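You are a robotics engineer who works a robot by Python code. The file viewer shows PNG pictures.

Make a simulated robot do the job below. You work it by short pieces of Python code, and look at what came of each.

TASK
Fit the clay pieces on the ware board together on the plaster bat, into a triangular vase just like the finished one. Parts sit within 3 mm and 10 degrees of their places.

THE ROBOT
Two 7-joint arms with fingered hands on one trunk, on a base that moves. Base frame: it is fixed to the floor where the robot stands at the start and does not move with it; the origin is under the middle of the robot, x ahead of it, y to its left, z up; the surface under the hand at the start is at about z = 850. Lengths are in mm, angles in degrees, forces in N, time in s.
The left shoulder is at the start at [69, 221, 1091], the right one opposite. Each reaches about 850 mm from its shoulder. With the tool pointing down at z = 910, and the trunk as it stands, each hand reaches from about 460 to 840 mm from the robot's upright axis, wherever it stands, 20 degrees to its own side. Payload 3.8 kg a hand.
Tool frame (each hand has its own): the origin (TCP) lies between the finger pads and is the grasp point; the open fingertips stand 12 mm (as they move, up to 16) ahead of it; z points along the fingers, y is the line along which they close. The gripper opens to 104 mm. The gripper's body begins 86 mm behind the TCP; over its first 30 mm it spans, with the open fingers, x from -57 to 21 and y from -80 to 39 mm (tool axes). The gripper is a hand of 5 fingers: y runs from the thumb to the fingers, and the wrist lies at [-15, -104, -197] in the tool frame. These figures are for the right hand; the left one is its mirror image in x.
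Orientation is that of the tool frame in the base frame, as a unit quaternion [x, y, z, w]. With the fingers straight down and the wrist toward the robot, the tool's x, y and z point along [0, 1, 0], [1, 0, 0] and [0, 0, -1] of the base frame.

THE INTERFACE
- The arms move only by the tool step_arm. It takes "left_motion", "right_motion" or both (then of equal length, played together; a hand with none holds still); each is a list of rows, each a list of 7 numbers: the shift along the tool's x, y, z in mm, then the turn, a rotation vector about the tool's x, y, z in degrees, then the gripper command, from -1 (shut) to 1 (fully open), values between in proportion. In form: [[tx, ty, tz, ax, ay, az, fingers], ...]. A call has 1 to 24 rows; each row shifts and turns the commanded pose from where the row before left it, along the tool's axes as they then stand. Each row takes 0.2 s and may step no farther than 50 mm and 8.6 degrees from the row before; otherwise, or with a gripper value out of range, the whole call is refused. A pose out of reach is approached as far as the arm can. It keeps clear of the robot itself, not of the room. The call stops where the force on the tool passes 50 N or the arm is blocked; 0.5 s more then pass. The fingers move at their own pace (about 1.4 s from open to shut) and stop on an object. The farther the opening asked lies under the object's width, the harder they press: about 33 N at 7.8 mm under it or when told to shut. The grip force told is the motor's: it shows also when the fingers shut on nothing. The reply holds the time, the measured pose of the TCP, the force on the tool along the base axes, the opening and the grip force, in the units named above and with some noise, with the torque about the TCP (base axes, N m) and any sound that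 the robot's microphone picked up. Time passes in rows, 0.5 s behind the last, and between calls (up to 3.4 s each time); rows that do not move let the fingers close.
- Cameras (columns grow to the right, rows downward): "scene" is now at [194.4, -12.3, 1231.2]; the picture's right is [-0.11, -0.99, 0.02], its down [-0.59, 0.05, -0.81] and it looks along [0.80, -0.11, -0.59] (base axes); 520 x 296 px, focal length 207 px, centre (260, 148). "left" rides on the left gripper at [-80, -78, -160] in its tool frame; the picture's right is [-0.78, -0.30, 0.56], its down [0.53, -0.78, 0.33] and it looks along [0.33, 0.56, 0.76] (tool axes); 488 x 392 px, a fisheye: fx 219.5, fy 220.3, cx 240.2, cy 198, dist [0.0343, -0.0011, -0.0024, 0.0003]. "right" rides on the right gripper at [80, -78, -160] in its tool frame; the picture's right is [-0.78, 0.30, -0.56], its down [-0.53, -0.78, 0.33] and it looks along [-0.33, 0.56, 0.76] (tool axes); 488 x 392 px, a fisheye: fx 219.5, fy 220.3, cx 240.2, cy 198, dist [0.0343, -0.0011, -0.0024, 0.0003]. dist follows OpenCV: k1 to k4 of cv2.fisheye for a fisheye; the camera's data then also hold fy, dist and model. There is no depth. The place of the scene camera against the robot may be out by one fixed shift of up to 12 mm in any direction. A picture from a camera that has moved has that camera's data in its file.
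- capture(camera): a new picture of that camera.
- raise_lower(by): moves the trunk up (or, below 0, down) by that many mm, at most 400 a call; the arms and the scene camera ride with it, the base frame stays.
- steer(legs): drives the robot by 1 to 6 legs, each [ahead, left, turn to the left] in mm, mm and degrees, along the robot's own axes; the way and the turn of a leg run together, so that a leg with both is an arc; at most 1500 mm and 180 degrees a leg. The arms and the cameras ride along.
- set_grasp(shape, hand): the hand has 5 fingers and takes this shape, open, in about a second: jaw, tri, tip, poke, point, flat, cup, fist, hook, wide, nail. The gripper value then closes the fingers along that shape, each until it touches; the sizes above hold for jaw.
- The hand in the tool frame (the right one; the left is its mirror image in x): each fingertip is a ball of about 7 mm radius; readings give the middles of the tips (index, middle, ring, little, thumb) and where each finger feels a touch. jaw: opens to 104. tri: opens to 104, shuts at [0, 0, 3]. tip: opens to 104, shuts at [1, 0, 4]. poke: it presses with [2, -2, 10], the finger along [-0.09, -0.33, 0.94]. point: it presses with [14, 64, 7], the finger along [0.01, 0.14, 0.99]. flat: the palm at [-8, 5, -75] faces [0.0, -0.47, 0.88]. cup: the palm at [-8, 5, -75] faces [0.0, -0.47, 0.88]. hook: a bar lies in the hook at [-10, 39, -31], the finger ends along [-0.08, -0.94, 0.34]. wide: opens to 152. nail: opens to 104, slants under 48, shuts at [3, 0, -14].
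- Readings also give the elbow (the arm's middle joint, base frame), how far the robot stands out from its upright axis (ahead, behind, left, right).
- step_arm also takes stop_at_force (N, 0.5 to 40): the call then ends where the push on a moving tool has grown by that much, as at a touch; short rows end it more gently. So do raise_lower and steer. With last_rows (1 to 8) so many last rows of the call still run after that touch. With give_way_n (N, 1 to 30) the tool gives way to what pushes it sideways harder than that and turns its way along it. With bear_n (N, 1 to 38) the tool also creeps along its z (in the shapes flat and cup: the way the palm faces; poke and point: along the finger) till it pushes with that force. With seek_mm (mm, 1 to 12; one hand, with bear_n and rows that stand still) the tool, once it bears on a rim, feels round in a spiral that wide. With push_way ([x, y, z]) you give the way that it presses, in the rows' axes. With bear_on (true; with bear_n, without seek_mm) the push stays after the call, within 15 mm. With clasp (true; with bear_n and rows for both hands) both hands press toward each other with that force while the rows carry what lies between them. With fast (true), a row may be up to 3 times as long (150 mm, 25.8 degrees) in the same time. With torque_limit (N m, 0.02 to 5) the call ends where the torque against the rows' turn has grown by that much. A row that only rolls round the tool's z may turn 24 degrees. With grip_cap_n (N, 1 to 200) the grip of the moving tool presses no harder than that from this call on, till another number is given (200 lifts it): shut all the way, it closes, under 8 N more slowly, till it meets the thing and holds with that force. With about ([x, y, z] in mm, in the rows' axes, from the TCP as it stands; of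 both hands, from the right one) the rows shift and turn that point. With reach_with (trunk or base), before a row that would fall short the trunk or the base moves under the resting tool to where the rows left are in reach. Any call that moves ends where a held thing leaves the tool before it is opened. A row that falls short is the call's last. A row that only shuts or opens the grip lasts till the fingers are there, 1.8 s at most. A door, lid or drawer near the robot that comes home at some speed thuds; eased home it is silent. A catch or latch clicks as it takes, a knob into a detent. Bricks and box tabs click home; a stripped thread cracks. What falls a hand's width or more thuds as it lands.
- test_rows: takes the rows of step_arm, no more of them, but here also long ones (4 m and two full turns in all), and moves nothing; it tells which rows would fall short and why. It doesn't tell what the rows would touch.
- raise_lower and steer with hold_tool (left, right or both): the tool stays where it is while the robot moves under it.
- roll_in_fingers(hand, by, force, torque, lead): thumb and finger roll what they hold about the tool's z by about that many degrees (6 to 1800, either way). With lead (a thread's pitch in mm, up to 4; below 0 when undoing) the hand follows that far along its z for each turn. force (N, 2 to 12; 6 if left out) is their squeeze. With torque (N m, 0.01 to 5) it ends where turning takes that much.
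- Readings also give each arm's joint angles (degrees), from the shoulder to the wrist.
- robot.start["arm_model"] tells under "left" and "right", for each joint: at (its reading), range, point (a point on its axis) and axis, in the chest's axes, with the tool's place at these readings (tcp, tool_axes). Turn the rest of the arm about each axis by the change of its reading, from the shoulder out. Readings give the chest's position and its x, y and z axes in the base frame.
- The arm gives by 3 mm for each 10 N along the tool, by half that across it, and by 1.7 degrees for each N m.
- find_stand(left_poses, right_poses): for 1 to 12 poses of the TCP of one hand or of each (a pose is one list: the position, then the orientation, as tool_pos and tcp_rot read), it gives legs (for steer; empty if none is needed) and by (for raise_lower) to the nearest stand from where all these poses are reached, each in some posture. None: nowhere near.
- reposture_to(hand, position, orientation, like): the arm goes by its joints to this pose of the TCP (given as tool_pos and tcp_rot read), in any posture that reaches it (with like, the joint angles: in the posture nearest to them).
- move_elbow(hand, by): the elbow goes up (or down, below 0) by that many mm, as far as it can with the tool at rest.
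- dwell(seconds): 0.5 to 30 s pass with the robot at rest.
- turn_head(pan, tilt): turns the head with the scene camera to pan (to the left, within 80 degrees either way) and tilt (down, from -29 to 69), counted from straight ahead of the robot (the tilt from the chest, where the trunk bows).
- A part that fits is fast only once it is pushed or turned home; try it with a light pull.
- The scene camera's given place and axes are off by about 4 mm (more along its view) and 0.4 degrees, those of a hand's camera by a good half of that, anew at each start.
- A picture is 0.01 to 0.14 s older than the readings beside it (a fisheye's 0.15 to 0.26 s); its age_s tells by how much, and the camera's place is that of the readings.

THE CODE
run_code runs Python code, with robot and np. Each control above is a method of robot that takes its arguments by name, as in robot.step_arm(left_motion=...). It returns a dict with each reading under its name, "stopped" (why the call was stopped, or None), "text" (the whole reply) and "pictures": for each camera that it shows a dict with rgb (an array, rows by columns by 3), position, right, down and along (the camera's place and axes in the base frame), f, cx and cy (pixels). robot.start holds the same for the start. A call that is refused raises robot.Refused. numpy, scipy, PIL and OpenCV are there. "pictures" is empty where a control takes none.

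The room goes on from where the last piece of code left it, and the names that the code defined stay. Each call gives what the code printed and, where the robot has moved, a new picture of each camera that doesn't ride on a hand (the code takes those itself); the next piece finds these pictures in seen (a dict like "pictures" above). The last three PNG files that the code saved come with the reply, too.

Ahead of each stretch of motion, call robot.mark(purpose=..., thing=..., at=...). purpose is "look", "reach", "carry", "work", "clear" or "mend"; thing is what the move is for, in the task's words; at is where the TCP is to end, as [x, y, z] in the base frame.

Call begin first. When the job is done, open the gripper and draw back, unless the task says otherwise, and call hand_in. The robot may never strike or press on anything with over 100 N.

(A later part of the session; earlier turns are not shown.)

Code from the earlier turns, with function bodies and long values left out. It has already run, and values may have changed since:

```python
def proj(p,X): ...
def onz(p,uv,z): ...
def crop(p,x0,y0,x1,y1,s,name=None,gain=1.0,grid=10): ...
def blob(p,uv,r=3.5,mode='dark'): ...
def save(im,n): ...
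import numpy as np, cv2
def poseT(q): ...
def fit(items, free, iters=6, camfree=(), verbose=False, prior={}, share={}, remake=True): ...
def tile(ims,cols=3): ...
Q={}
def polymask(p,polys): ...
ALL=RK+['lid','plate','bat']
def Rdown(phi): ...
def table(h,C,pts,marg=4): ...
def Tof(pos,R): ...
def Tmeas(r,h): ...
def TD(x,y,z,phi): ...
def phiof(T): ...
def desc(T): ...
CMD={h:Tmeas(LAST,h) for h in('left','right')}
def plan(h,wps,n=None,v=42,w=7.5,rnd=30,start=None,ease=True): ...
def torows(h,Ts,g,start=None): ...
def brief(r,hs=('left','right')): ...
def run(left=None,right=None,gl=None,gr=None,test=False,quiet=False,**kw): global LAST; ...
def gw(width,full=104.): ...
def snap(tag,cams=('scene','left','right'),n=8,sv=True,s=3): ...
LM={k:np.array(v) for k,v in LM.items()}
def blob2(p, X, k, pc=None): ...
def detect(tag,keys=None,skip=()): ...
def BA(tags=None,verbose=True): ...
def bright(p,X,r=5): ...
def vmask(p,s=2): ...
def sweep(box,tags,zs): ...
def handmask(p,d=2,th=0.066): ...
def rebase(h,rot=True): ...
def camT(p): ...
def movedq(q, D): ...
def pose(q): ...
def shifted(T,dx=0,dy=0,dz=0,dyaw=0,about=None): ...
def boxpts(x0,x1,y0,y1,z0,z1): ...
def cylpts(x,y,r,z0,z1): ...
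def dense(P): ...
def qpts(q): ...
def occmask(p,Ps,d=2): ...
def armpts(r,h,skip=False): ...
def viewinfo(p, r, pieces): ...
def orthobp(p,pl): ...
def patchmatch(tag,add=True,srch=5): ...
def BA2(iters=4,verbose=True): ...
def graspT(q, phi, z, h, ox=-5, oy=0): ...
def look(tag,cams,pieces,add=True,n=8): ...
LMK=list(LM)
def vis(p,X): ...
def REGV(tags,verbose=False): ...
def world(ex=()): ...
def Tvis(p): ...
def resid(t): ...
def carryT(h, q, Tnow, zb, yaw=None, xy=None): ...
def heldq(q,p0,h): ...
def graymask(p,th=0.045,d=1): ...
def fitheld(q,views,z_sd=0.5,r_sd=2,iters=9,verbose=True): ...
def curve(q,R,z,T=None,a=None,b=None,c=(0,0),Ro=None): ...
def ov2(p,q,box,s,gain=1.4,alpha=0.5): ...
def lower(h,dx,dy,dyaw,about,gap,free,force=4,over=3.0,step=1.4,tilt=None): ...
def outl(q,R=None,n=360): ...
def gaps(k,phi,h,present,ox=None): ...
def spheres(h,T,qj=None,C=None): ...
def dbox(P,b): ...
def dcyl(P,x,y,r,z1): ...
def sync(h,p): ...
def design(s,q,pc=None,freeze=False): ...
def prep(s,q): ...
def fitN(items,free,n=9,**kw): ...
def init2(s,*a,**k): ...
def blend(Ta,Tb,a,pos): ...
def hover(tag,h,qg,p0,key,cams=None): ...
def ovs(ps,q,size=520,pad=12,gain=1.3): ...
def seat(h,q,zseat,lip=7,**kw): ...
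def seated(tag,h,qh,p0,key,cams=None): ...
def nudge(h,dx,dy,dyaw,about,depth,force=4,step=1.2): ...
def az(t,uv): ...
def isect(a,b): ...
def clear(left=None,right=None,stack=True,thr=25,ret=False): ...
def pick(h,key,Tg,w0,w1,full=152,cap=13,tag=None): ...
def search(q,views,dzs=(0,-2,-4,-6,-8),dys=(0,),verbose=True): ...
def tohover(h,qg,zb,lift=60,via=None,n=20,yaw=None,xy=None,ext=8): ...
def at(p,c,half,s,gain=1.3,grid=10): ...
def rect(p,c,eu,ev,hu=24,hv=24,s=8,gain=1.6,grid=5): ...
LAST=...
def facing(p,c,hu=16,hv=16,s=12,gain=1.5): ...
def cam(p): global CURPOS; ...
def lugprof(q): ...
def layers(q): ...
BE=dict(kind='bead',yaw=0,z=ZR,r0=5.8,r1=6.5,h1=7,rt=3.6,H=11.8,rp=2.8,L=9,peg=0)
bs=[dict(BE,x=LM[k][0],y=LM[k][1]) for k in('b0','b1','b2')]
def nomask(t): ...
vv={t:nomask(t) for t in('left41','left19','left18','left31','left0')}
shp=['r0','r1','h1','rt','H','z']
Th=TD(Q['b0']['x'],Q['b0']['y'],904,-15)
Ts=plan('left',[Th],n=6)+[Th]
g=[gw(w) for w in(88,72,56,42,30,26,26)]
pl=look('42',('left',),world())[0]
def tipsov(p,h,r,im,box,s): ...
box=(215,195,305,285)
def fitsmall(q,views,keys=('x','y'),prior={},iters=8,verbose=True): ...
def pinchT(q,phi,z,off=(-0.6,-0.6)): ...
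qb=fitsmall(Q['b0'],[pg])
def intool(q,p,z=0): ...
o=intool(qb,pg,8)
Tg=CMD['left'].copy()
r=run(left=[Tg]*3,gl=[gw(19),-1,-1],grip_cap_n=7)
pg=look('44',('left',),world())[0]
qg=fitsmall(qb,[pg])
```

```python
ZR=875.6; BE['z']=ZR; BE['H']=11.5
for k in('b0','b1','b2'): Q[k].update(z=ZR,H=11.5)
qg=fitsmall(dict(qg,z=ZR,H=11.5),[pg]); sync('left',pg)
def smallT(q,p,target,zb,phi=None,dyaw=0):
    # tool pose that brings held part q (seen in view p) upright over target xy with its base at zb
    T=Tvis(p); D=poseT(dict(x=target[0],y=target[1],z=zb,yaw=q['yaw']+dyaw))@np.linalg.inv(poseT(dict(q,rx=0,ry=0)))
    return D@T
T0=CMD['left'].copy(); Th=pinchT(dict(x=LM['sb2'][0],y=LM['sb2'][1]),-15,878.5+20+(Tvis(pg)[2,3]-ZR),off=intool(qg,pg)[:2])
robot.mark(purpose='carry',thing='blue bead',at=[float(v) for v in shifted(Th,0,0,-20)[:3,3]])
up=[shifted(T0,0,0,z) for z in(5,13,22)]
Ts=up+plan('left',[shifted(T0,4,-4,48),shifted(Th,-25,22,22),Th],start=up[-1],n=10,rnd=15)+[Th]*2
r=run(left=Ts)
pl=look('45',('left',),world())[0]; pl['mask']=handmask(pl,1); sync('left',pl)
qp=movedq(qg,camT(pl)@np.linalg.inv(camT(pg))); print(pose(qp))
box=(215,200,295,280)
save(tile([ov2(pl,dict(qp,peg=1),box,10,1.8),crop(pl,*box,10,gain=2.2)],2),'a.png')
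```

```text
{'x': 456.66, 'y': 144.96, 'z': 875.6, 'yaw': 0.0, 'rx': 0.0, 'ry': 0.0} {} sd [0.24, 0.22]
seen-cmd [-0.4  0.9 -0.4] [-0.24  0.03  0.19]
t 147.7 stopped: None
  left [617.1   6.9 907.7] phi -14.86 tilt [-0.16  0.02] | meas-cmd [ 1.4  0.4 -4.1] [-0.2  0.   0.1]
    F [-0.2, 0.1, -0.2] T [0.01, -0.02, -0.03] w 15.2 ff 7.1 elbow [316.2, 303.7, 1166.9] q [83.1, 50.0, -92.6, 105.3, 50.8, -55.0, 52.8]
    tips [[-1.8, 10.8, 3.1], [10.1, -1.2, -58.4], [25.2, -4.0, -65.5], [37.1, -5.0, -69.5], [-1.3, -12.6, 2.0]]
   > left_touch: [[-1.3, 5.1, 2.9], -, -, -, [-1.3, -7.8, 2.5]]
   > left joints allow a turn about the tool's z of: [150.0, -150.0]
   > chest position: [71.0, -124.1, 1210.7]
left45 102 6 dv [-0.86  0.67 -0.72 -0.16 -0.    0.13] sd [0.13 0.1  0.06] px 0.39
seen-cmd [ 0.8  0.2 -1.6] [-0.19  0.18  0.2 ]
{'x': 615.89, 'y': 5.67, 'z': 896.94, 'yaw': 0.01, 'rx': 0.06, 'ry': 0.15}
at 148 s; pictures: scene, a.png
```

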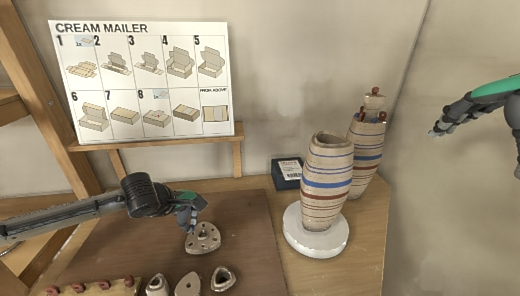

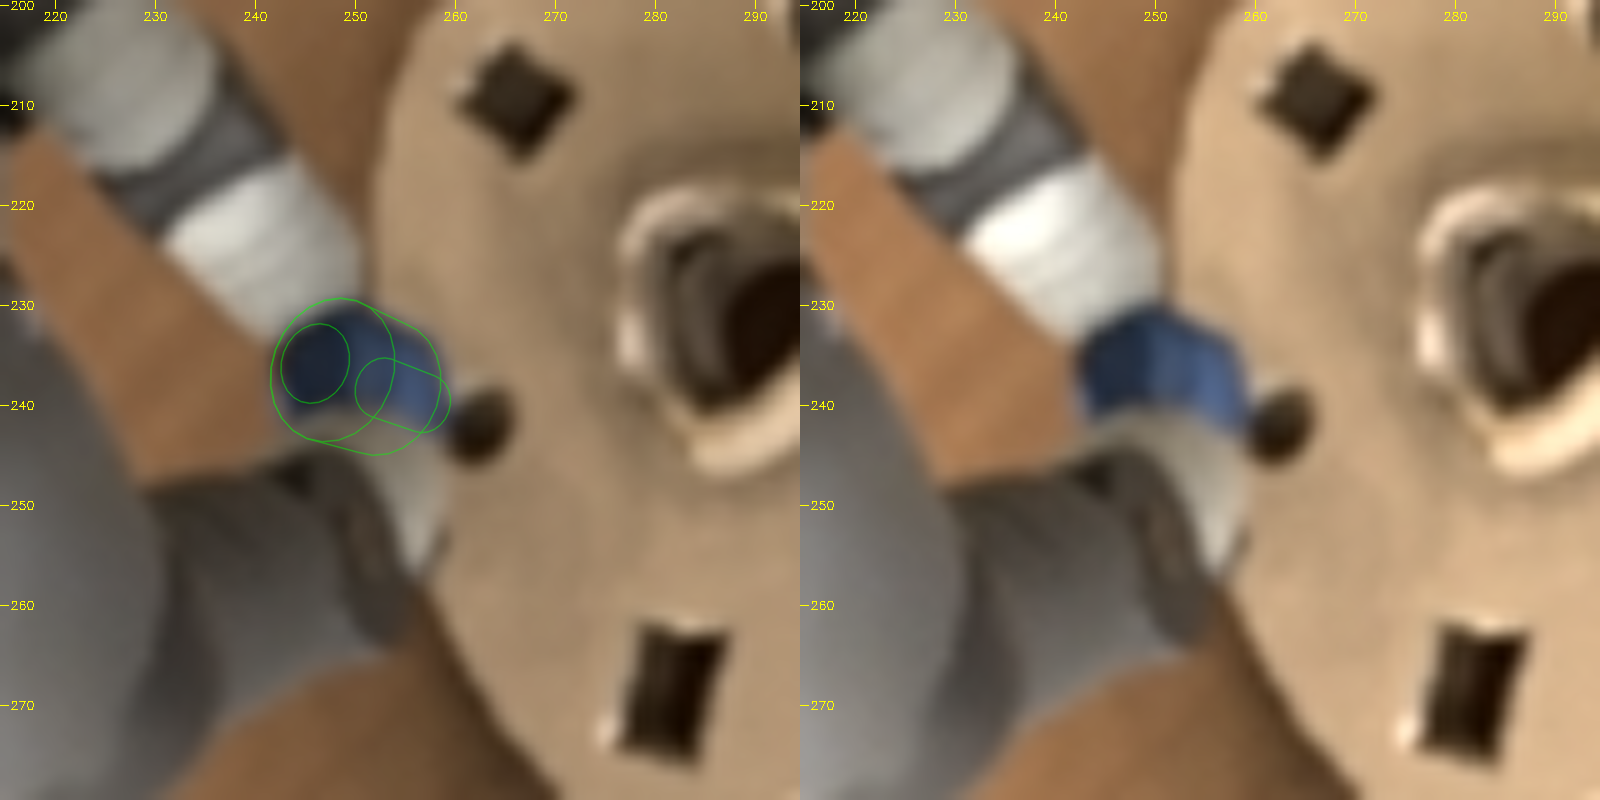

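```python
def thumbmask(p):
    im=cv2.GaussianBlur(p['rgb'],(0,0),0.6); R,G,B=im[...,0],im[...,1],im[...,2]; s=R+G+B+10
    return ((R-B)/s>-0.04)&((R-B)/s<0.085)
pl['mask']=handmask(pl,1)|polymask(pl,[[(243,243),(248,240),(253,240),(257,244),(261,250),(260,260),(243,260)],[(231,223),(243,215),(251,223),(250,229),(246,230),(241,235)]])
qh=fitsmall(dict(qp,peg=1),[pl],keys=('x','y','L'),prior={'L':(9,2)})
qh2=fitsmall(dict(qp,peg=1),[pl],keys=('x','y','L','rx','ry'),prior={'L':(9,1),'rx':(0,6),'ry':(0,6)})
qP=fitsmall(Q['plate'],[(pl,[qh])],keys=('x','y','yaw','rh','rb','rl','hx','hy'))
def holes(q):
    T=poseT(q); o={}
    for nm,r_,a in(('sl0',q['rl'],0),('sl2',q['rl'],120),('sl1',q['rl'],240),('sb2',q['rb'],60),('sb1',q['rb'],180),('sb0',q['rb'],300)):
        o[nm]=(T@np.array([r_*np.cos(np.radians(a)),r_*np.sin(np.radians(a)),q['H'],1]))[:3]
    return o
print({k:v.round(1) for k,v in holes(qP).items()})
print(onz(cam(pl),blob(pl,(262.3,242),6,'dark'),878.5))
save(tile([ov2(pl,qh,box,10,1.8),ov2(pl,qP,(240,180,360,300),7,1.5)],2),'a.png')
```

```text
{'x': 615.15, 'y': 5.58, 'z': 896.94, 'yaw': 0.01, 'rx': 0.06, 'ry': 0.15} {'L': 8.35} sd [0.2, 0.14, 0.57]
{'x': 615.41, 'y': 5.61, 'z': 896.94, 'yaw': 0.01, 'rx': 0.05, 'ry': -1.34} {'L': 8.91} sd [0.27, 0.18, 0.72, 1.31, 1.6]
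{'x': 602.66, 'y': -22.43, 'z': 862.21, 'yaw': 6.47, 'rx': 0.0, 'ry': 0.0} {'rh': 3.65, 'rb': 30.51, 'rl': 35.97, 'hx': 5.46, 'hy': 3.81} sd [0.06, 0.06, 0.1, 0.12, 0.13, 0.09, 0.1, 0.09]
{'sl0': array([638.4, -18.4, 878.5]), 'sl2': array([581.3,   6.5, 878.5]), 'sl1': array([588.3, -55.4, 878.5]), 'sb2': array([614.8,   5.5, 878.5]), 'sb1': array([572.3, -25.9, 878.5]), 'sb0': array([620.8, -47. , 878.5])}
[615.33130424   6.09260876 878.5       ]
at 148 s; pictures: a.png
```

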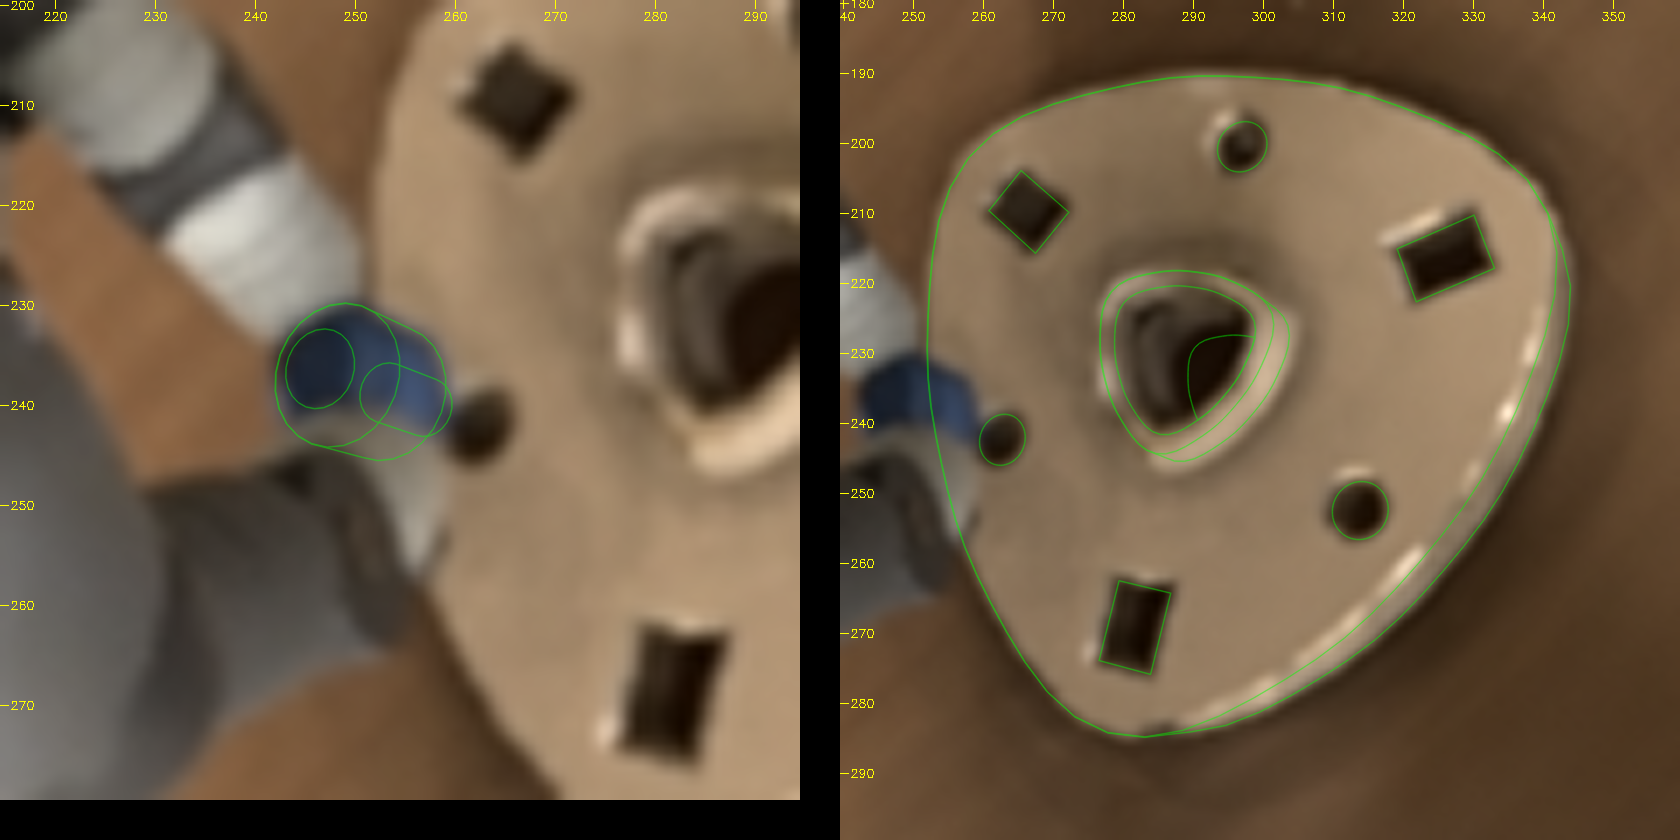

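```python
p45=pl
r=lower('left',-0.2,0.1,0,(qh['x'],qh['y'],qh['z']),qh['z']-878.5,7.5,force=3,over=2.5,step=1.5)
pl=look('46',('left',),world())[0]; pl['mask']=handmask(pl,1); sync('left',pl)
qp=movedq(qh,camT(pl)@np.linalg.inv(camT(p45))); print(pose(qp))
save(tile([ov2(pl,dict(qp,peg=0),box,10,1.8),ov2(pl,qP,(220,180,340,300),7,1.5)],2),'a.png')
```

```text
t 151.2 stopped: stopped in row 12 (left hand): the force on the tool changed by as much as was asked; the commanded pose now lies on the row's line, as far along as the tool got
  left [616.4   8.5 891.2] phi -14.86 tilt [-0.16  0.02] | meas-cmd [0.3 1.7 1.5] [-0.2  0.   0.1]
    F [-0.1, 0.3, 1.4] T [-0.04, 0.04, 0.01] w 13.1 ff 6.6 elbow [315.7, 299.6, 1154.5] q [81.0, 49.4, -93.0, 104.0, 48.6, -53.4, 53.4]
    tips [[-1.4, 8.6, 2.1], [10.1, -1.2, -58.4], [25.2, -4.0, -65.5], [37.1, -5.0, -69.5], [-1.4, -14.4, 1.8]]
   > left_touch: [[-1.2, 3.8, 1.9], -, -, -, [-1.0, -8.7, 2.9]]
   > left joints allow a turn about the tool's z of: [140.0, -170.0]
   > chest position: [70.8, -124.1, 1210.7]
   > stopped in row 12 (left hand): the force on the tool changed by as much as was asked; the commanded pose now lies on the row's line, as far along as the tool got
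stop in row 12 commanded down 21.0
went down (reading) 16.5 of 18.444807602566357
left46 106 6 dv [-1.37 -1.43 -0.8  -0.05  0.09 -0.05] sd [0.1  0.08 0.05] px 0.39
seen-cmd [ 0.7  0.6 -1.6] [-0.19  0.07  0.2 ]
{'x': 615.45, 'y': 6.18, 'z': 878.65, 'yaw': 0.01, 'rx': 0.05, 'ry': 0.05}
at 151 s; pictures: scene, a.png
```

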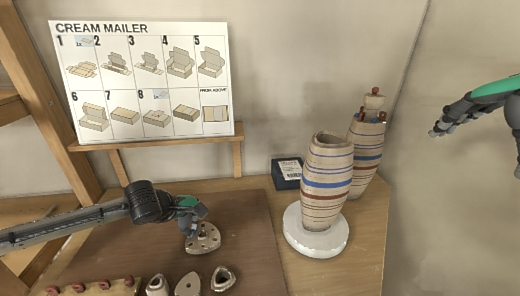

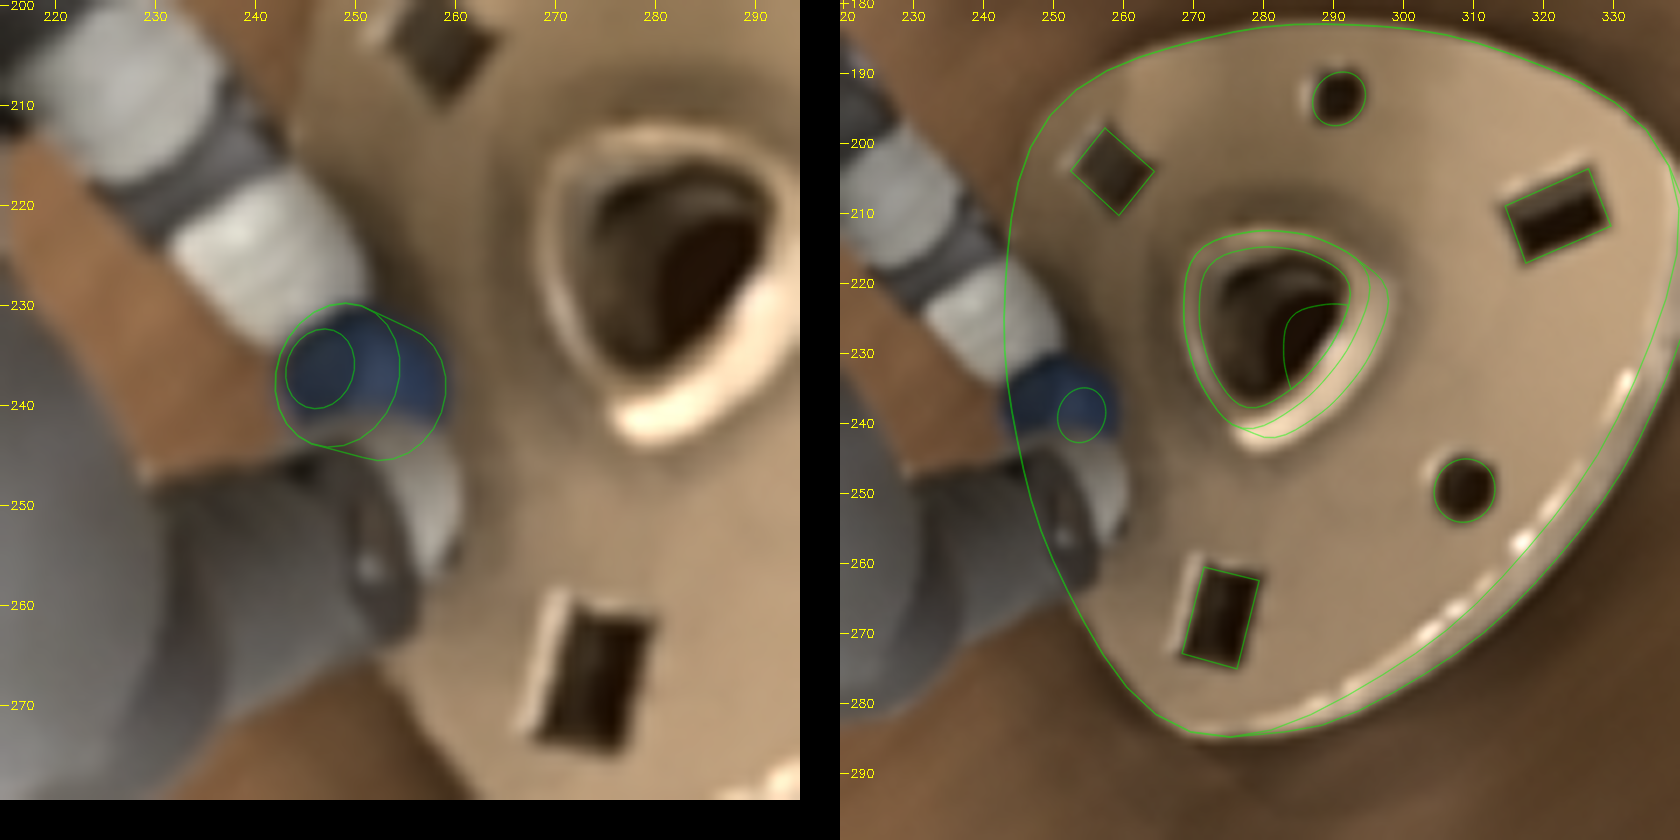

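```python
Q['plate'].update({k:qP[k] for k in('rh','rb','rl','hx','hy')}); HO=holes(qP)
Q['b0']=dict(qp,z=878.5,peg=0,x=HO['sb2'][0]+0.2,y=HO['sb2'][1]+0.2); LMK.remove('sb2'); ALL.insert(0,'b0')
def gonext(key,phi,zh,tag,w_rel=24,w=24,thing='blue bead',via=None,lift=22):
    T0=CMD['left'].copy(); Th=pinchT(Q[key],phi,zh)
    robot.mark(purpose='reach',thing=thing,at=[float(Th[0,3]),float(Th[1,3]),float(zh-15)])
    T1=shifted(T0,0,0,lift); d=(T0[:3,3]-Th[:3,3])[:2]; d/=np.linalg.norm(d)
    Tv=blend(T0,Th,0.9,[Th[0,3]+d[0]*22,Th[1,3]+d[1]*22,max(zh+18,935)] if via is None else via)
    Ts=[T0]+plan('left',[T1,blend(T0,Th,0.15,np.r_[T0[:2,3]-d*25,max(T1[2,3]+12,935)]),Tv,Th],rnd=14)+[Th]
    r=run(left=Ts,gl=[gw(w_rel)]*4+[gw(w)]*(len(Ts)-4))
    p=look(tag,('left',),world())[0]; p['mask']=handmask(p,1); sync('left',p); return p
pl=gonext('b1',0,904,'47')
qb=fitsmall(Q['b1'],[pl])
save(tile([ov2(pl,qb,box,10,1.6),crop(pl,200,100,400,300,4,gain=1.5)],2),'a.png')
```

```text
t 154.7 stopped: None
  left [454.6 198.  902.7] phi 0.00 tilt [-0.41 -0.08] | meas-cmd [-2.6  2.4 -1.3] [-0.4 -0.1  0. ]
    F [0.3, -0.2, 0.3] T [-0.02, -0.01, 0.03] w 25.2 ff 0.0 elbow [95.4, 388.3, 1211.9] q [74.0, 98.9, -93.3, 136.3, 42.5, -46.1, 57.4]
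    tips [[-1.3, 19.2, 2.9], [7.8, -4.5, -46.4], [25.2, -7.6, -55.4], [35.6, -8.2, -61.8], [-0.5, -20.2, 3.1]]
   > left joints allow a turn about the tool's z of: [220.0, -120.0]
   > chest position: [70.8, -124.1, 1210.7]
left47 87 6 dv [-0.59 -1.12 -0.68 -0.09  0.07  0.06] sd [0.25 0.15 0.21] px 0.47
seen-cmd [-1.9  0.2  1. ] [-0.4  -0.07  0.08]
{'x': 456.65, 'y': 194.46, 'z': 875.6, 'yaw': 0.0, 'rx': 0.0, 'ry': 0.0} {} sd [0.15, 0.17]
at 155 s; pictures: scene, a.png
```

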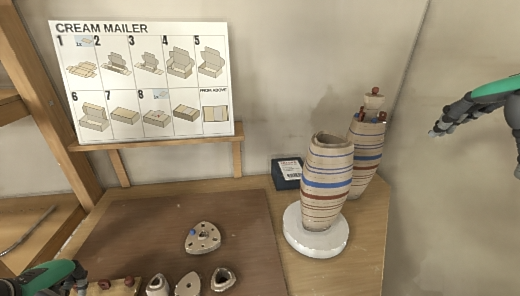

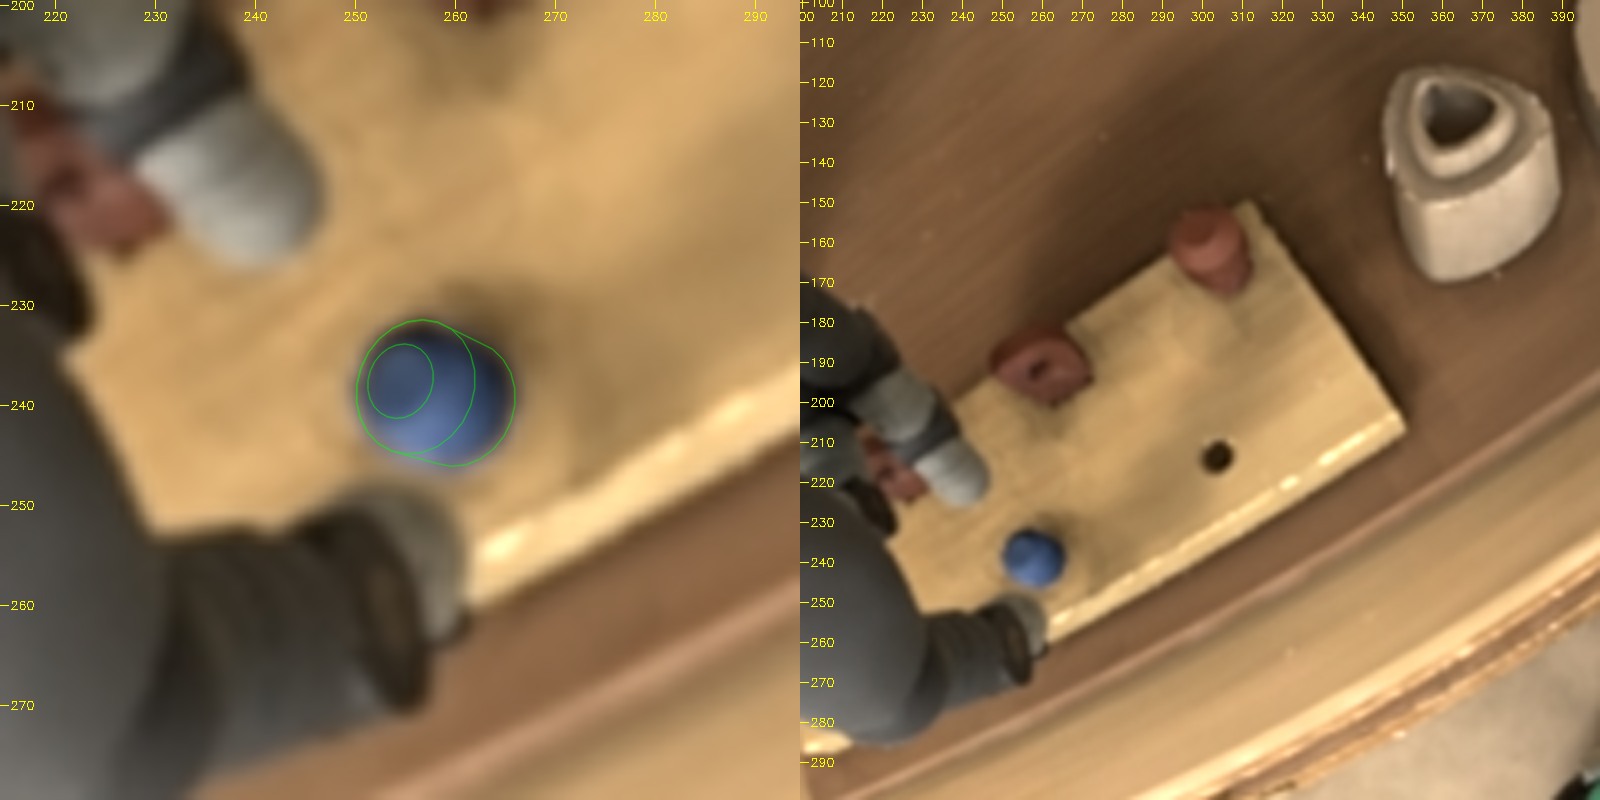

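```python
def pinch(q,phi,z,tag,w0=24,w1=19,cap=7,off=(-0.9,-0.9),keys=('x','y')):
    Tg=pinchT(q,phi,z,off); T0=CMD['left']
    Ts=plan('left',[Tof(Tg[:3,3]+[0,0,0.55*(T0[2,3]-z)],Tg[:3,:3]),Tg],n=4,rnd=4)+[Tg]*2
    r=run(left=Ts,gl=[gw(w0)]*3+[gw(w1),-1,-1],grip_cap_n=cap)
    p=look(tag,('left',),world())[0]; p['mask']=handmask(p,1); sync('left',p)
    return p
FM=[[(243,243),(248,240),(253,240),(257,244),(261,250),(260,260),(243,260)],[(231,223),(243,215),(251,223),(250,229),(246,230),(241,235)]]
pg=pinch(qb,0,888.7,'48'); pg['mask']|=polymask(pg,FM)
qg=fitsmall(qb,[pg]); print(intool(qg,pg,8))
save(ov2(pg,qg,box,10,1.8),'a.png')
```

```text
t 157.0 stopped: None
  left [458.3 194.4 888.4] phi 0.16 tilt [-0.41 -0.08] | meas-cmd [ 0.7 -1.  -0.3] [-0.4 -0.1  0.2]
    F [-0.4, 0.8, 1.6] T [-0.01, 0.0, 0.01] w 7.9 ff 6.7 elbow [109.2, 391.5, 1206.9] q [72.8, 96.7, -94.6, 134.7, 38.9, -45.2, 60.1]
    tips [[-1.1, 10.6, 3.6], [8.4, -3.7, -49.7], [25.8, -6.8, -59.3], [36.6, -9.1, -64.8], [0.0, -11.7, 3.3]]
   > left_touch: [[-1.2, 8.1, 5.4], -, -, -, [-0.7, -6.5, 4.1]]
   > left joints allow a turn about the tool's z of: [210.0, -120.0]
   > chest position: [70.5, -124.2, 1210.7]
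left48 73 6 dv [-0.65 -0.48 -0.65 -0.08  0.06  0.06] sd [0.27 0.15 0.21] px 0.48
seen-cmd [ 0.4 -1.4  0.7] [-0.32 -0.07  0.13]
{'x': 458.92, 'y': 194.58, 'z': 875.6, 'yaw': 0.0, 'rx': 0.0, 'ry': 0.0} {} sd [0.24, 0.25]
[0.67 0.93 5.75]
at 157 s; pictures: scene, a.png
```

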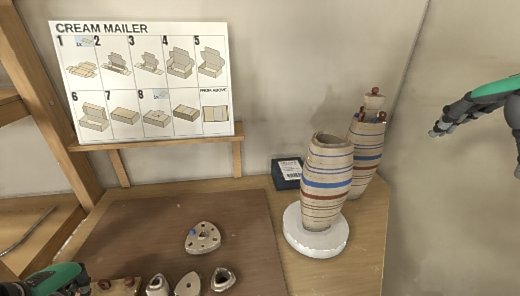

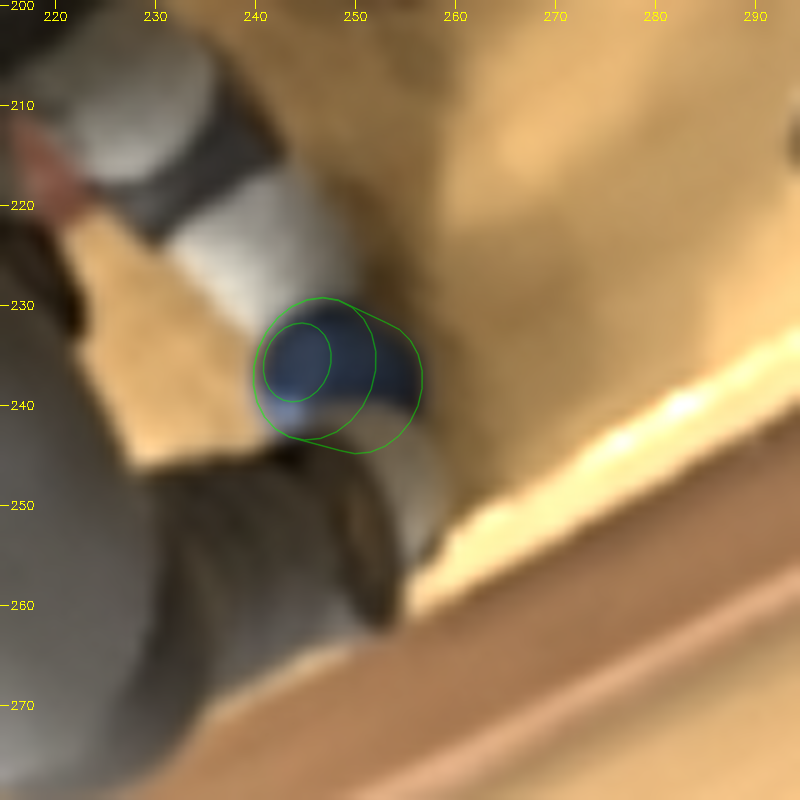

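```python
def carrysmall(qg,pg,hole,phi,tag,thing,hov=19,ztop=878.5,lift=48,fm=True,zmid=None):
    T0=CMD['left'].copy(); Tv=Tvis(pg)
    Th=pinchT(dict(x=hole[0],y=hole[1]),phi,ztop+hov+(Tv[2,3]-qg['z']),off=intool(qg,pg)[:2])
    robot.mark(purpose='carry',thing=thing,at=[float(v) for v in shifted(Th,0,0,-hov)[:3,3]])
    d=(Th[:3,3]-T0[:3,3])[:2]; d/=np.linalg.norm(d)
    up=[shifted(T0,0,0,z) for z in(5,13,22)]
    zm=T0[2,3]+lift if zmid is None else zmid
    Ts=up+plan('left',[shifted(T0,4*d[0],4*d[1],lift),blend(T0,Th,0.9,np.r_[Th[:2,3]-d*30,max(Th[2,3]+20,zm)]),Th],start=up[-1],rnd=15)+[Th]*2
    r=run(left=Ts)
    p=look(tag,('left',),world())[0]; p['mask']=handmask(p,1); sync('left',p)
    if fm: p['mask']|=polymask(p,FM)
    qp=movedq(qg,camT(p)@np.linalg.inv(camT(pg))); print('pred',pose(qp)); return qp,p
qp,pl=carrysmall(qg,pg,HO['sb0'],15,'49','blue bead')
def measure(qp,pl,hole):
    qh=fitsmall(dict(qp,peg=1,L=8.7),[pl],keys=('x','y'))
    qh2=fitsmall(dict(qp,peg=1,L=8.7),[pl],keys=('x','y','rx','ry'),prior={'rx':(0,6),'ry':(0,6)})
    qP=fitsmall(Q['plate'],[(pl,[qh]+[Q[k] for k in ALL if k[0] in 'bl' and k[1].isdigit() and Q[k]['z']>877])],keys=('x','y','yaw')); print('hole',holes(qP)[hole].round(1),'in hand',intool(qh,pl))
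    save(tile([ov2(pl,qh2,box,10,1.8),ovs([pl],qP,800,10,1.5)[0]],2),'a.png'); return qh,qh2,qP
qh,qh2,qP=measure(qp,pl,'sb0')
```

```text
t 160.4 stopped: None
  left [623.2 -47.2 908.7] phi 15.11 tilt [-0.18  0.14] | meas-cmd [ 3.1  0.7 -2.6] [-0.2  0.1  0.1]
    F [-0.5, 0.0, 0.7] T [0.02, 0.02, -0.01] w 8.5 ff 7.0 elbow [367.4, 231.1, 1148.1] q [81.8, 32.8, -91.2, 99.2, 40.8, -80.3, 87.7]
    tips [[-2.1, 10.6, 4.0], [8.6, -2.4, -57.8], [24.9, -3.5, -65.9], [36.8, -5.7, -71.1], [0.0, -11.7, 3.3]]
   > left_touch: [[-0.1, 6.1, 4.1], -, -, -, [-0.9, -7.1, 3.3]]
   > left joints allow a turn about the tool's z of: [160.0, -110.0]
   > chest position: [71.1, -124.2, 1210.4]
left49 97 3 dv [-0.87 -1.96  0.18 -0.14  0.1   0.06] sd [0.13 0.14 0.07] px 0.41
seen-cmd [ 2.9  0.8 -1.6] [-0.14  0.17  0.2 ]
pred {'x': 623.69, 'y': -46.2, 'z': 895.93, 'yaw': 15.06, 'rx': 0.14, 'ry': 0.31}
{'x': 623.68, 'y': -46.74, 'z': 895.93, 'yaw': 15.06, 'rx': 0.14, 'ry': 0.31} {} sd [0.4, 0.27]
{'x': 623.15, 'y': -46.71, 'z': 895.93, 'yaw': 15.06, 'rx': 1.54, 'ry': 4.57} {} sd [0.45, 0.39, 3.05, 2.93]
{'x': 602.5, 'y': -22.47, 'z': 862.21, 'yaw': 6.82, 'rx': 0.0, 'ry': 0.0} {} sd [0.05, 0.07, 0.1]
hole [620.8 -46.9 878.5] in hand [ 0.2   0.77 13.75]
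at 160 s; pictures: scene, a.png
```

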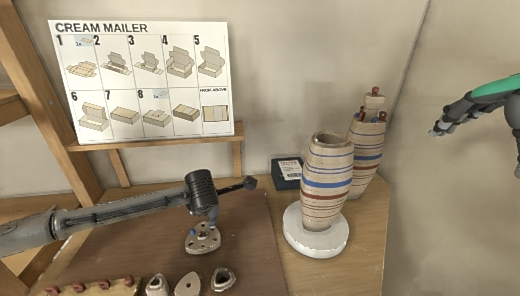

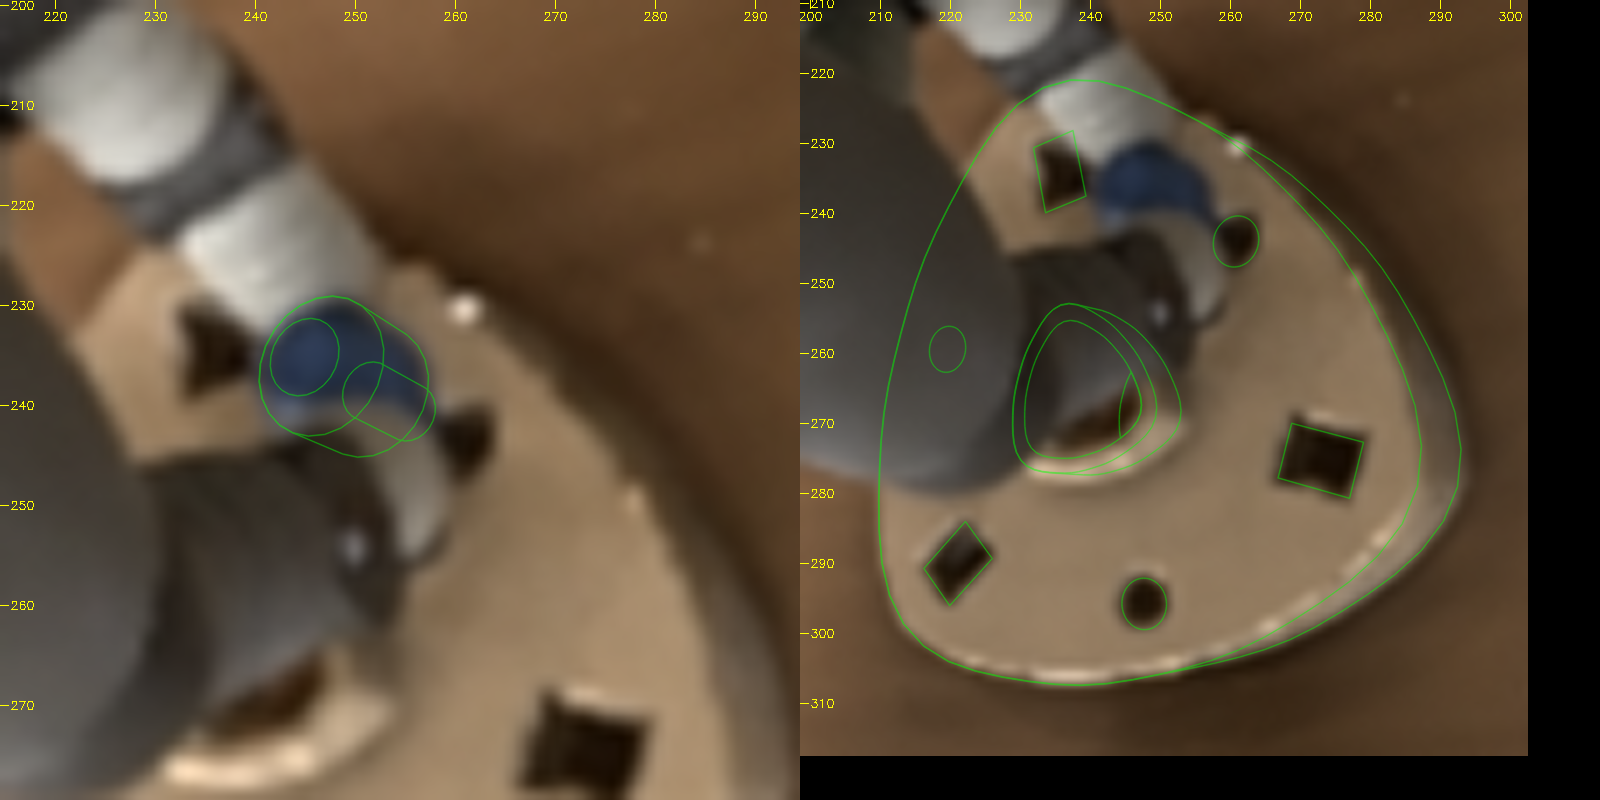

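```python
def insert(qh,p0,tip,hole,tag,L=8.7,dyaw=0,force=3,ztop=878.5,tilt=None,over=2.5):
    gap=qh['z']-ztop
    r=lower('left',hole[0]-tip[0],hole[1]-tip[1],dyaw,(tip[0],tip[1],qh['z']-L),gap,max(gap-L-1.5,3),force=force,over=over,step=1.5,tilt=tilt)
    p=look(tag,('left',),world())[0]; p['mask']=handmask(p,1); sync('left',p)
    qp=movedq(qh,camT(p)@np.linalg.inv(camT(p0))); print(pose(qp))
    save(tile([ov2(p,dict(qp,peg=0),box,10,1.8),ovs([p],Q['plate'],800,10,1.5)[0]],2),'a.png'); return qp,p
qp,pl=insert(qh,pl,(622.9,-46.6),holes(qP)['sb0'],'50')
```

```text
t 162.5 stopped: stopped in row 8 (left hand): the force on the tool changed by as much as was asked; the commanded pose now lies on the row's line, as far along as the tool got
  left [621.7 -47.4 899.2] phi 15.11 tilt [-0.18  0.14] | meas-cmd [1.7 0.2 9.8] [-0.2  0.1  0.1]
    F [0.9, -0.6, 2.0] T [0.01, -0.01, -0.02] w 10.4 ff 7.7 elbow [365.2, 229.8, 1143.2] q [80.7, 32.8, -91.6, 99.1, 39.6, -79.7, 88.3]
    tips [[-1.3, 10.9, 4.0], [8.6, -2.4, -57.8], [24.9, -3.5, -65.9], [36.8, -5.7, -71.1], [-0.9, -11.6, 1.3]]
   > left_touch: [[-1.0, 6.3, 3.4], -, -, -, [-1.2, -5.8, 2.8]]
   > left joints allow a turn about the tool's z of: [160.0, -110.0]
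   > chest position: [70.9, -124.2, 1210.3]
   > stopped in row 8 (left hand): the force on the tool changed by as much as was asked; the commanded pose now lies on the row's line, as far along as the tool got
stop in row 8 commanded down 14.7
went down (reading) 9.5 of 17.425124885957757
left50 110 3 dv [-1.43 -0.22  0.03 -0.03  0.04 -0.  ] sd [0.11 0.12 0.07] px 0.49
seen-cmd [ 0.2  0.8 -0.5] [-0.15  0.1   0.17]
{'x': 620.87, 'y': -46.46, 'z': 885.43, 'yaw': 15.03, 'rx': 0.14, 'ry': 0.24}
at 162 s; pictures: scene, a.png
```

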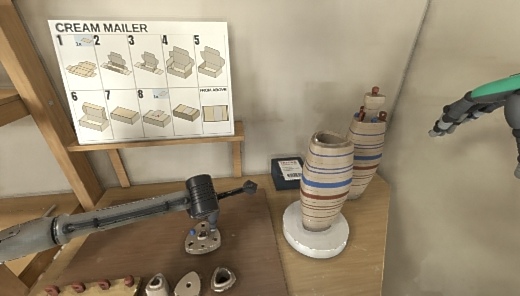

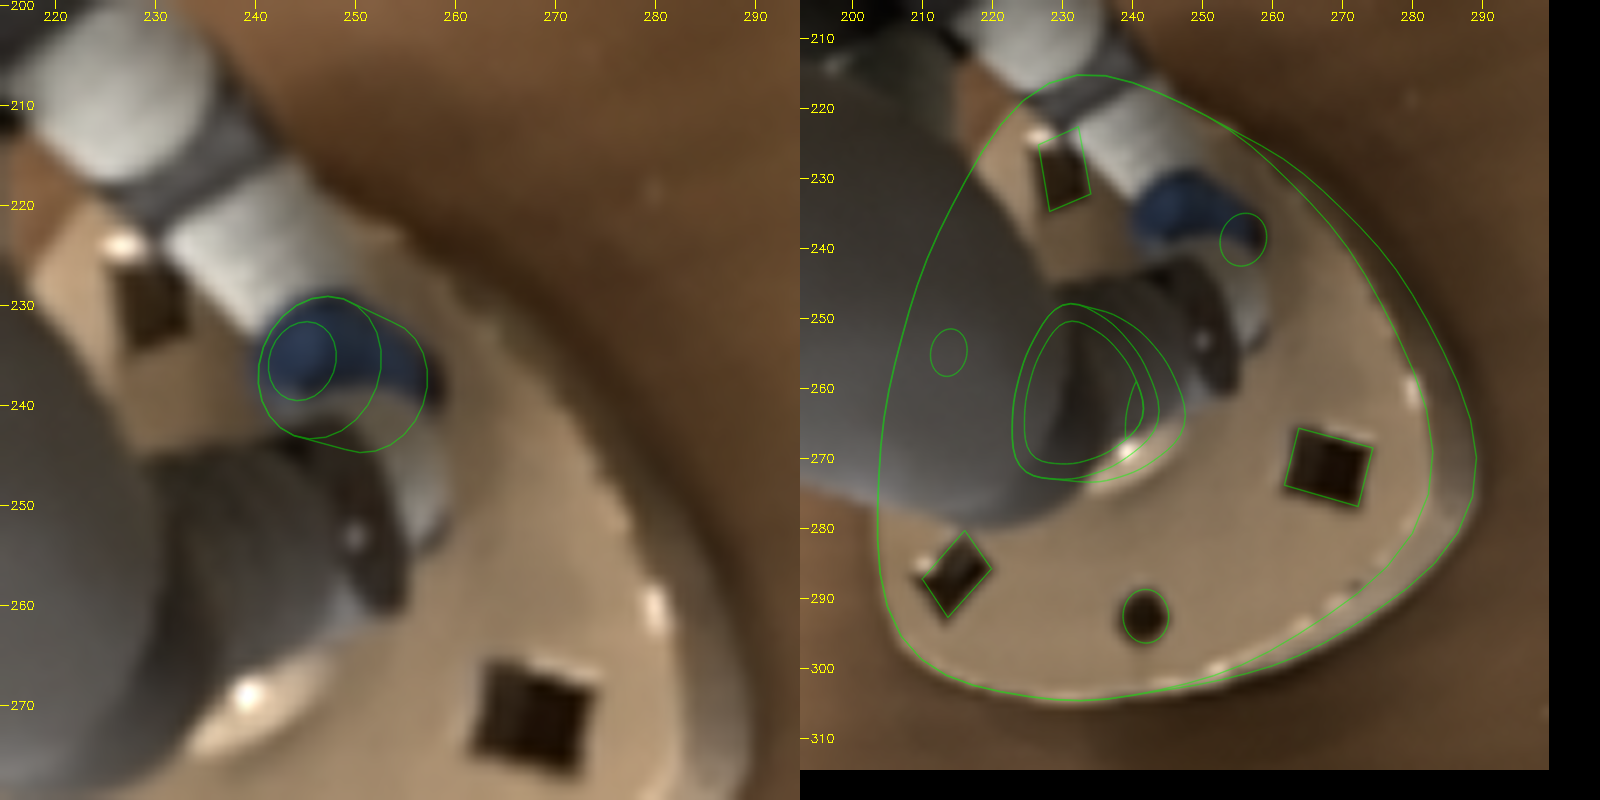

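```python
p50=pl; qh=qp
T0=CMD['left'].copy(); Ts=[shifted(T0,1.1,-0.7,0.3)]+[shifted(T0,1.1,-0.7,-z) for z in np.arange(1.5,10.6,1.5)]
def runstop(Ts,force,h='left'):
    import re
    T0=CMD[h].copy(); z0=LAST[h+'_tool_pos'][2]; r=run(**{h:Ts},stop_at_force=force); dn=z0-r[h+'_tool_pos'][2]
    if r['stopped']:
        k=int(re.search(r'row (\d+)',r['stopped']).group(1)); zc=T0[2,3]-Ts[k-1][2,3]
        CMD[h]=Ts[k-1].copy(); CMD[h][2,3]=T0[2,3]-min(zc,max(zc-3.2,0)*0.5+dn*0.5)
    print('down',round(dn,1)); return r
r=runstop(Ts,3.5)
def after(qh,p0,tag):
    p=look(tag,('left',),world())[0]; p['mask']=handmask(p,1); sync('left',p)
    qp=movedq(qh,camT(p)@np.linalg.inv(camT(p0))); print(pose(qp))
    save(tile([ov2(p,dict(qp,peg=0),box,10,1.8),ovs([p],Q['plate'],800,10,1.5)[0]],2),'a.png'); return qp,p
qp,pl=after(qh,p50,'51')
```

```text
t 164.8 stopped: stopped in row 8 (left hand): the force on the tool changed by as much as was asked; the commanded pose now lies on the row's line, as far along as the tool got
  left [621.2 -47.  892.3] phi 15.11 tilt [-0.18  0.14] | meas-cmd [-0.   0.8  3.5] [-0.2  0.1  0.1]
    F [-0.3, -0.9, 0.4] T [-0.01, 0.03, 0.03] w 9.4 ff 7.2 elbow [363.7, 229.1, 1138.8] q [79.9, 32.5, -91.8, 98.4, 38.9, -79.1, 88.4]
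    tips [[-1.3, 10.9, 4.0], [8.6, -2.4, -57.8], [24.9, -3.5, -65.9], [36.8, -5.7, -71.1], [0.2, -12.9, 2.8]]
   > left_touch: [[-1.0, 6.9, 3.7], -, -, -, [-1.0, -6.6, 3.5]]
   > left joints allow a turn about the tool's z of: [160.0, -110.0]
   > chest position: [71.0, -124.2, 1210.3]
   > stopped in row 8 (left hand): the force on the tool changed by as much as was asked; the commanded pose now lies on the row's line, as far along as the tool got
down 6.9
left51 104 3 dv [-0.91  0.15 -0.35 -0.04  0.02  0.05] sd [0.12 0.13 0.07] px 0.47
seen-cmd [-0.1  0.6 -0.2] [-0.17  0.04  0.17]
{'x': 621.79, 'y': -46.81, 'z': 878.22, 'yaw': 15.04, 'rx': 0.12, 'ry': 0.19}
at 165 s; pictures: scene, a.png
```

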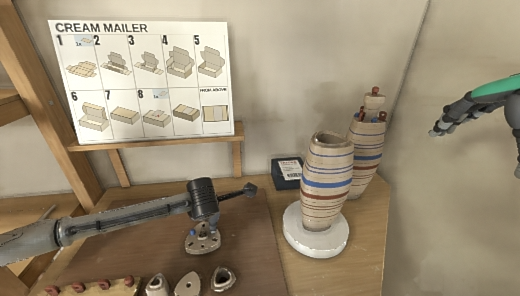

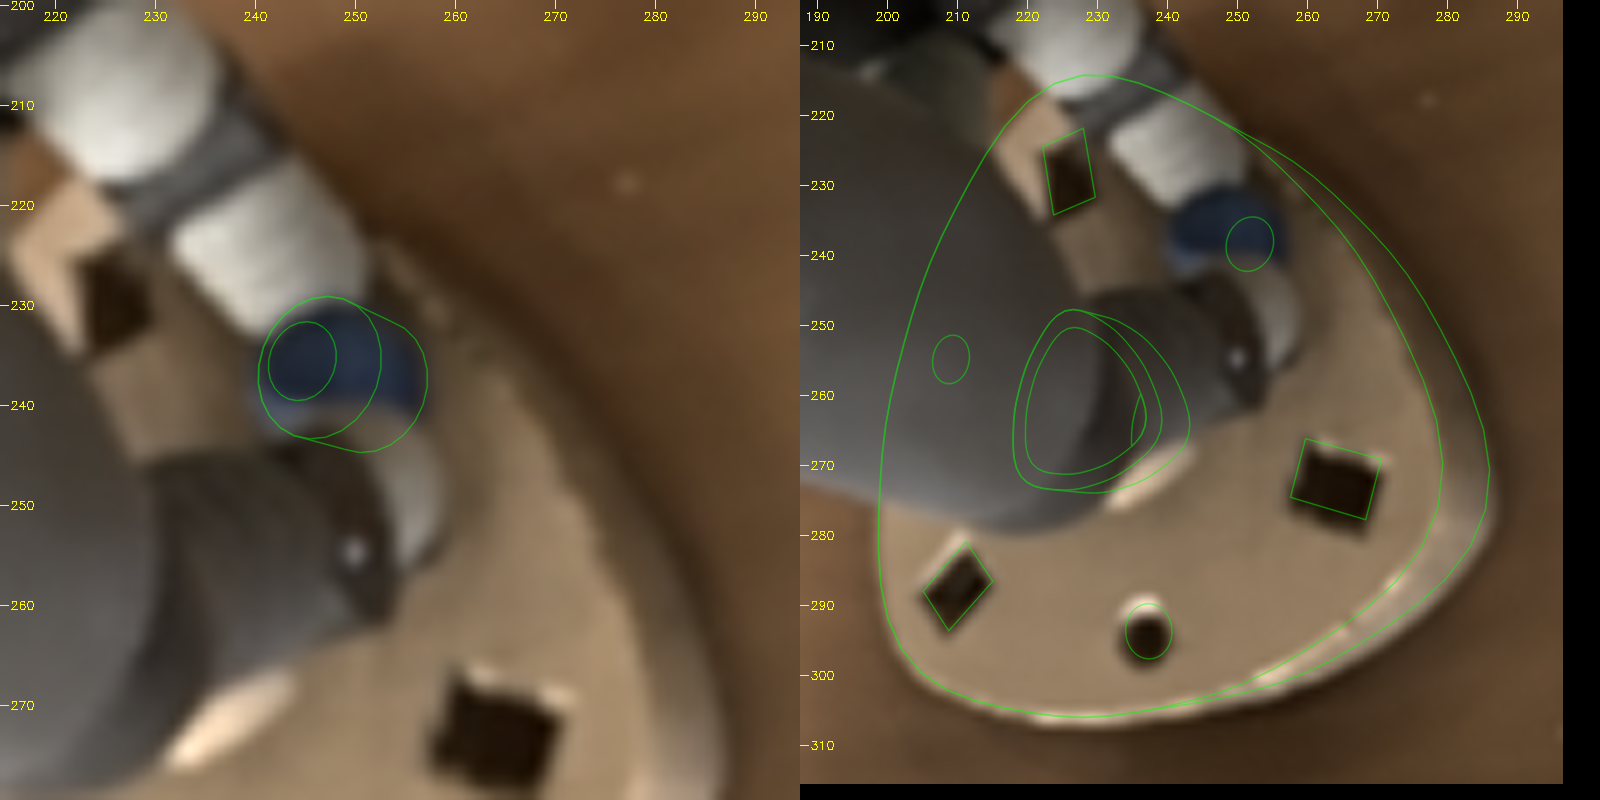

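```python
Q['b1']=dict(qp,z=878.5,peg=0,x=HO['sb0'][0],y=HO['sb0'][1],rx=0,ry=0); LMK.remove('sb0'); ALL.insert(0,'b1')
clear(left=[pinchT(Q['b2'],-3,889)],thr=60)
pl=gonext('b2',-3,904,'52')
qb=fitsmall(Q['b2'],[pl])
save(tile([ov2(pl,qb,box,10,1.6),crop(pl,200,100,400,300,4,gain=1.5)],2),'a.png')
```

```text
{'left-post': (45.4, 0, 'knuckle'), 'arms': (599.5, 0, 'camera/camera')}
t 168.6 stopped: None
  left [457.2 244.4 901. ] phi -3.00 tilt [ 0.24 -0.09] | meas-cmd [ 0.4 -1.1 -3. ] [ 0.2 -0.1  0. ]
    F [-0.4, 0.1, -1.5] T [0.02, -0.02, -0.02] w 26.1 ff 0.0 elbow [71.6, 388.3, 1215.0] q [76.1, 103.8, -94.7, 130.9, 52.6, -38.6, 41.5]
    tips [[0.0, 20.1, 4.0], [9.0, -3.1, -47.6], [25.4, -7.7, -55.5], [36.4, -9.5, -61.3], [0.1, -20.3, 2.4]]
   > left joints allow a turn about the tool's z of: [200.0, -130.0]
   > chest position: [71.4, -123.9, 1209.0]
left52 75 5 dv [-0.32 -2.12 -1.57 -0.07  0.    0.1 ] sd [0.28 0.18 0.25] px 0.51
seen-cmd [-0.4 -4.3  0.2] [ 0.11 -0.09  0.06]
{'x': 456.25, 'y': 244.27, 'z': 875.6, 'yaw': 0.0, 'rx': 0.0, 'ry': 0.0} {} sd [0.17, 0.17]
at 169 s; pictures: scene, a.png
```

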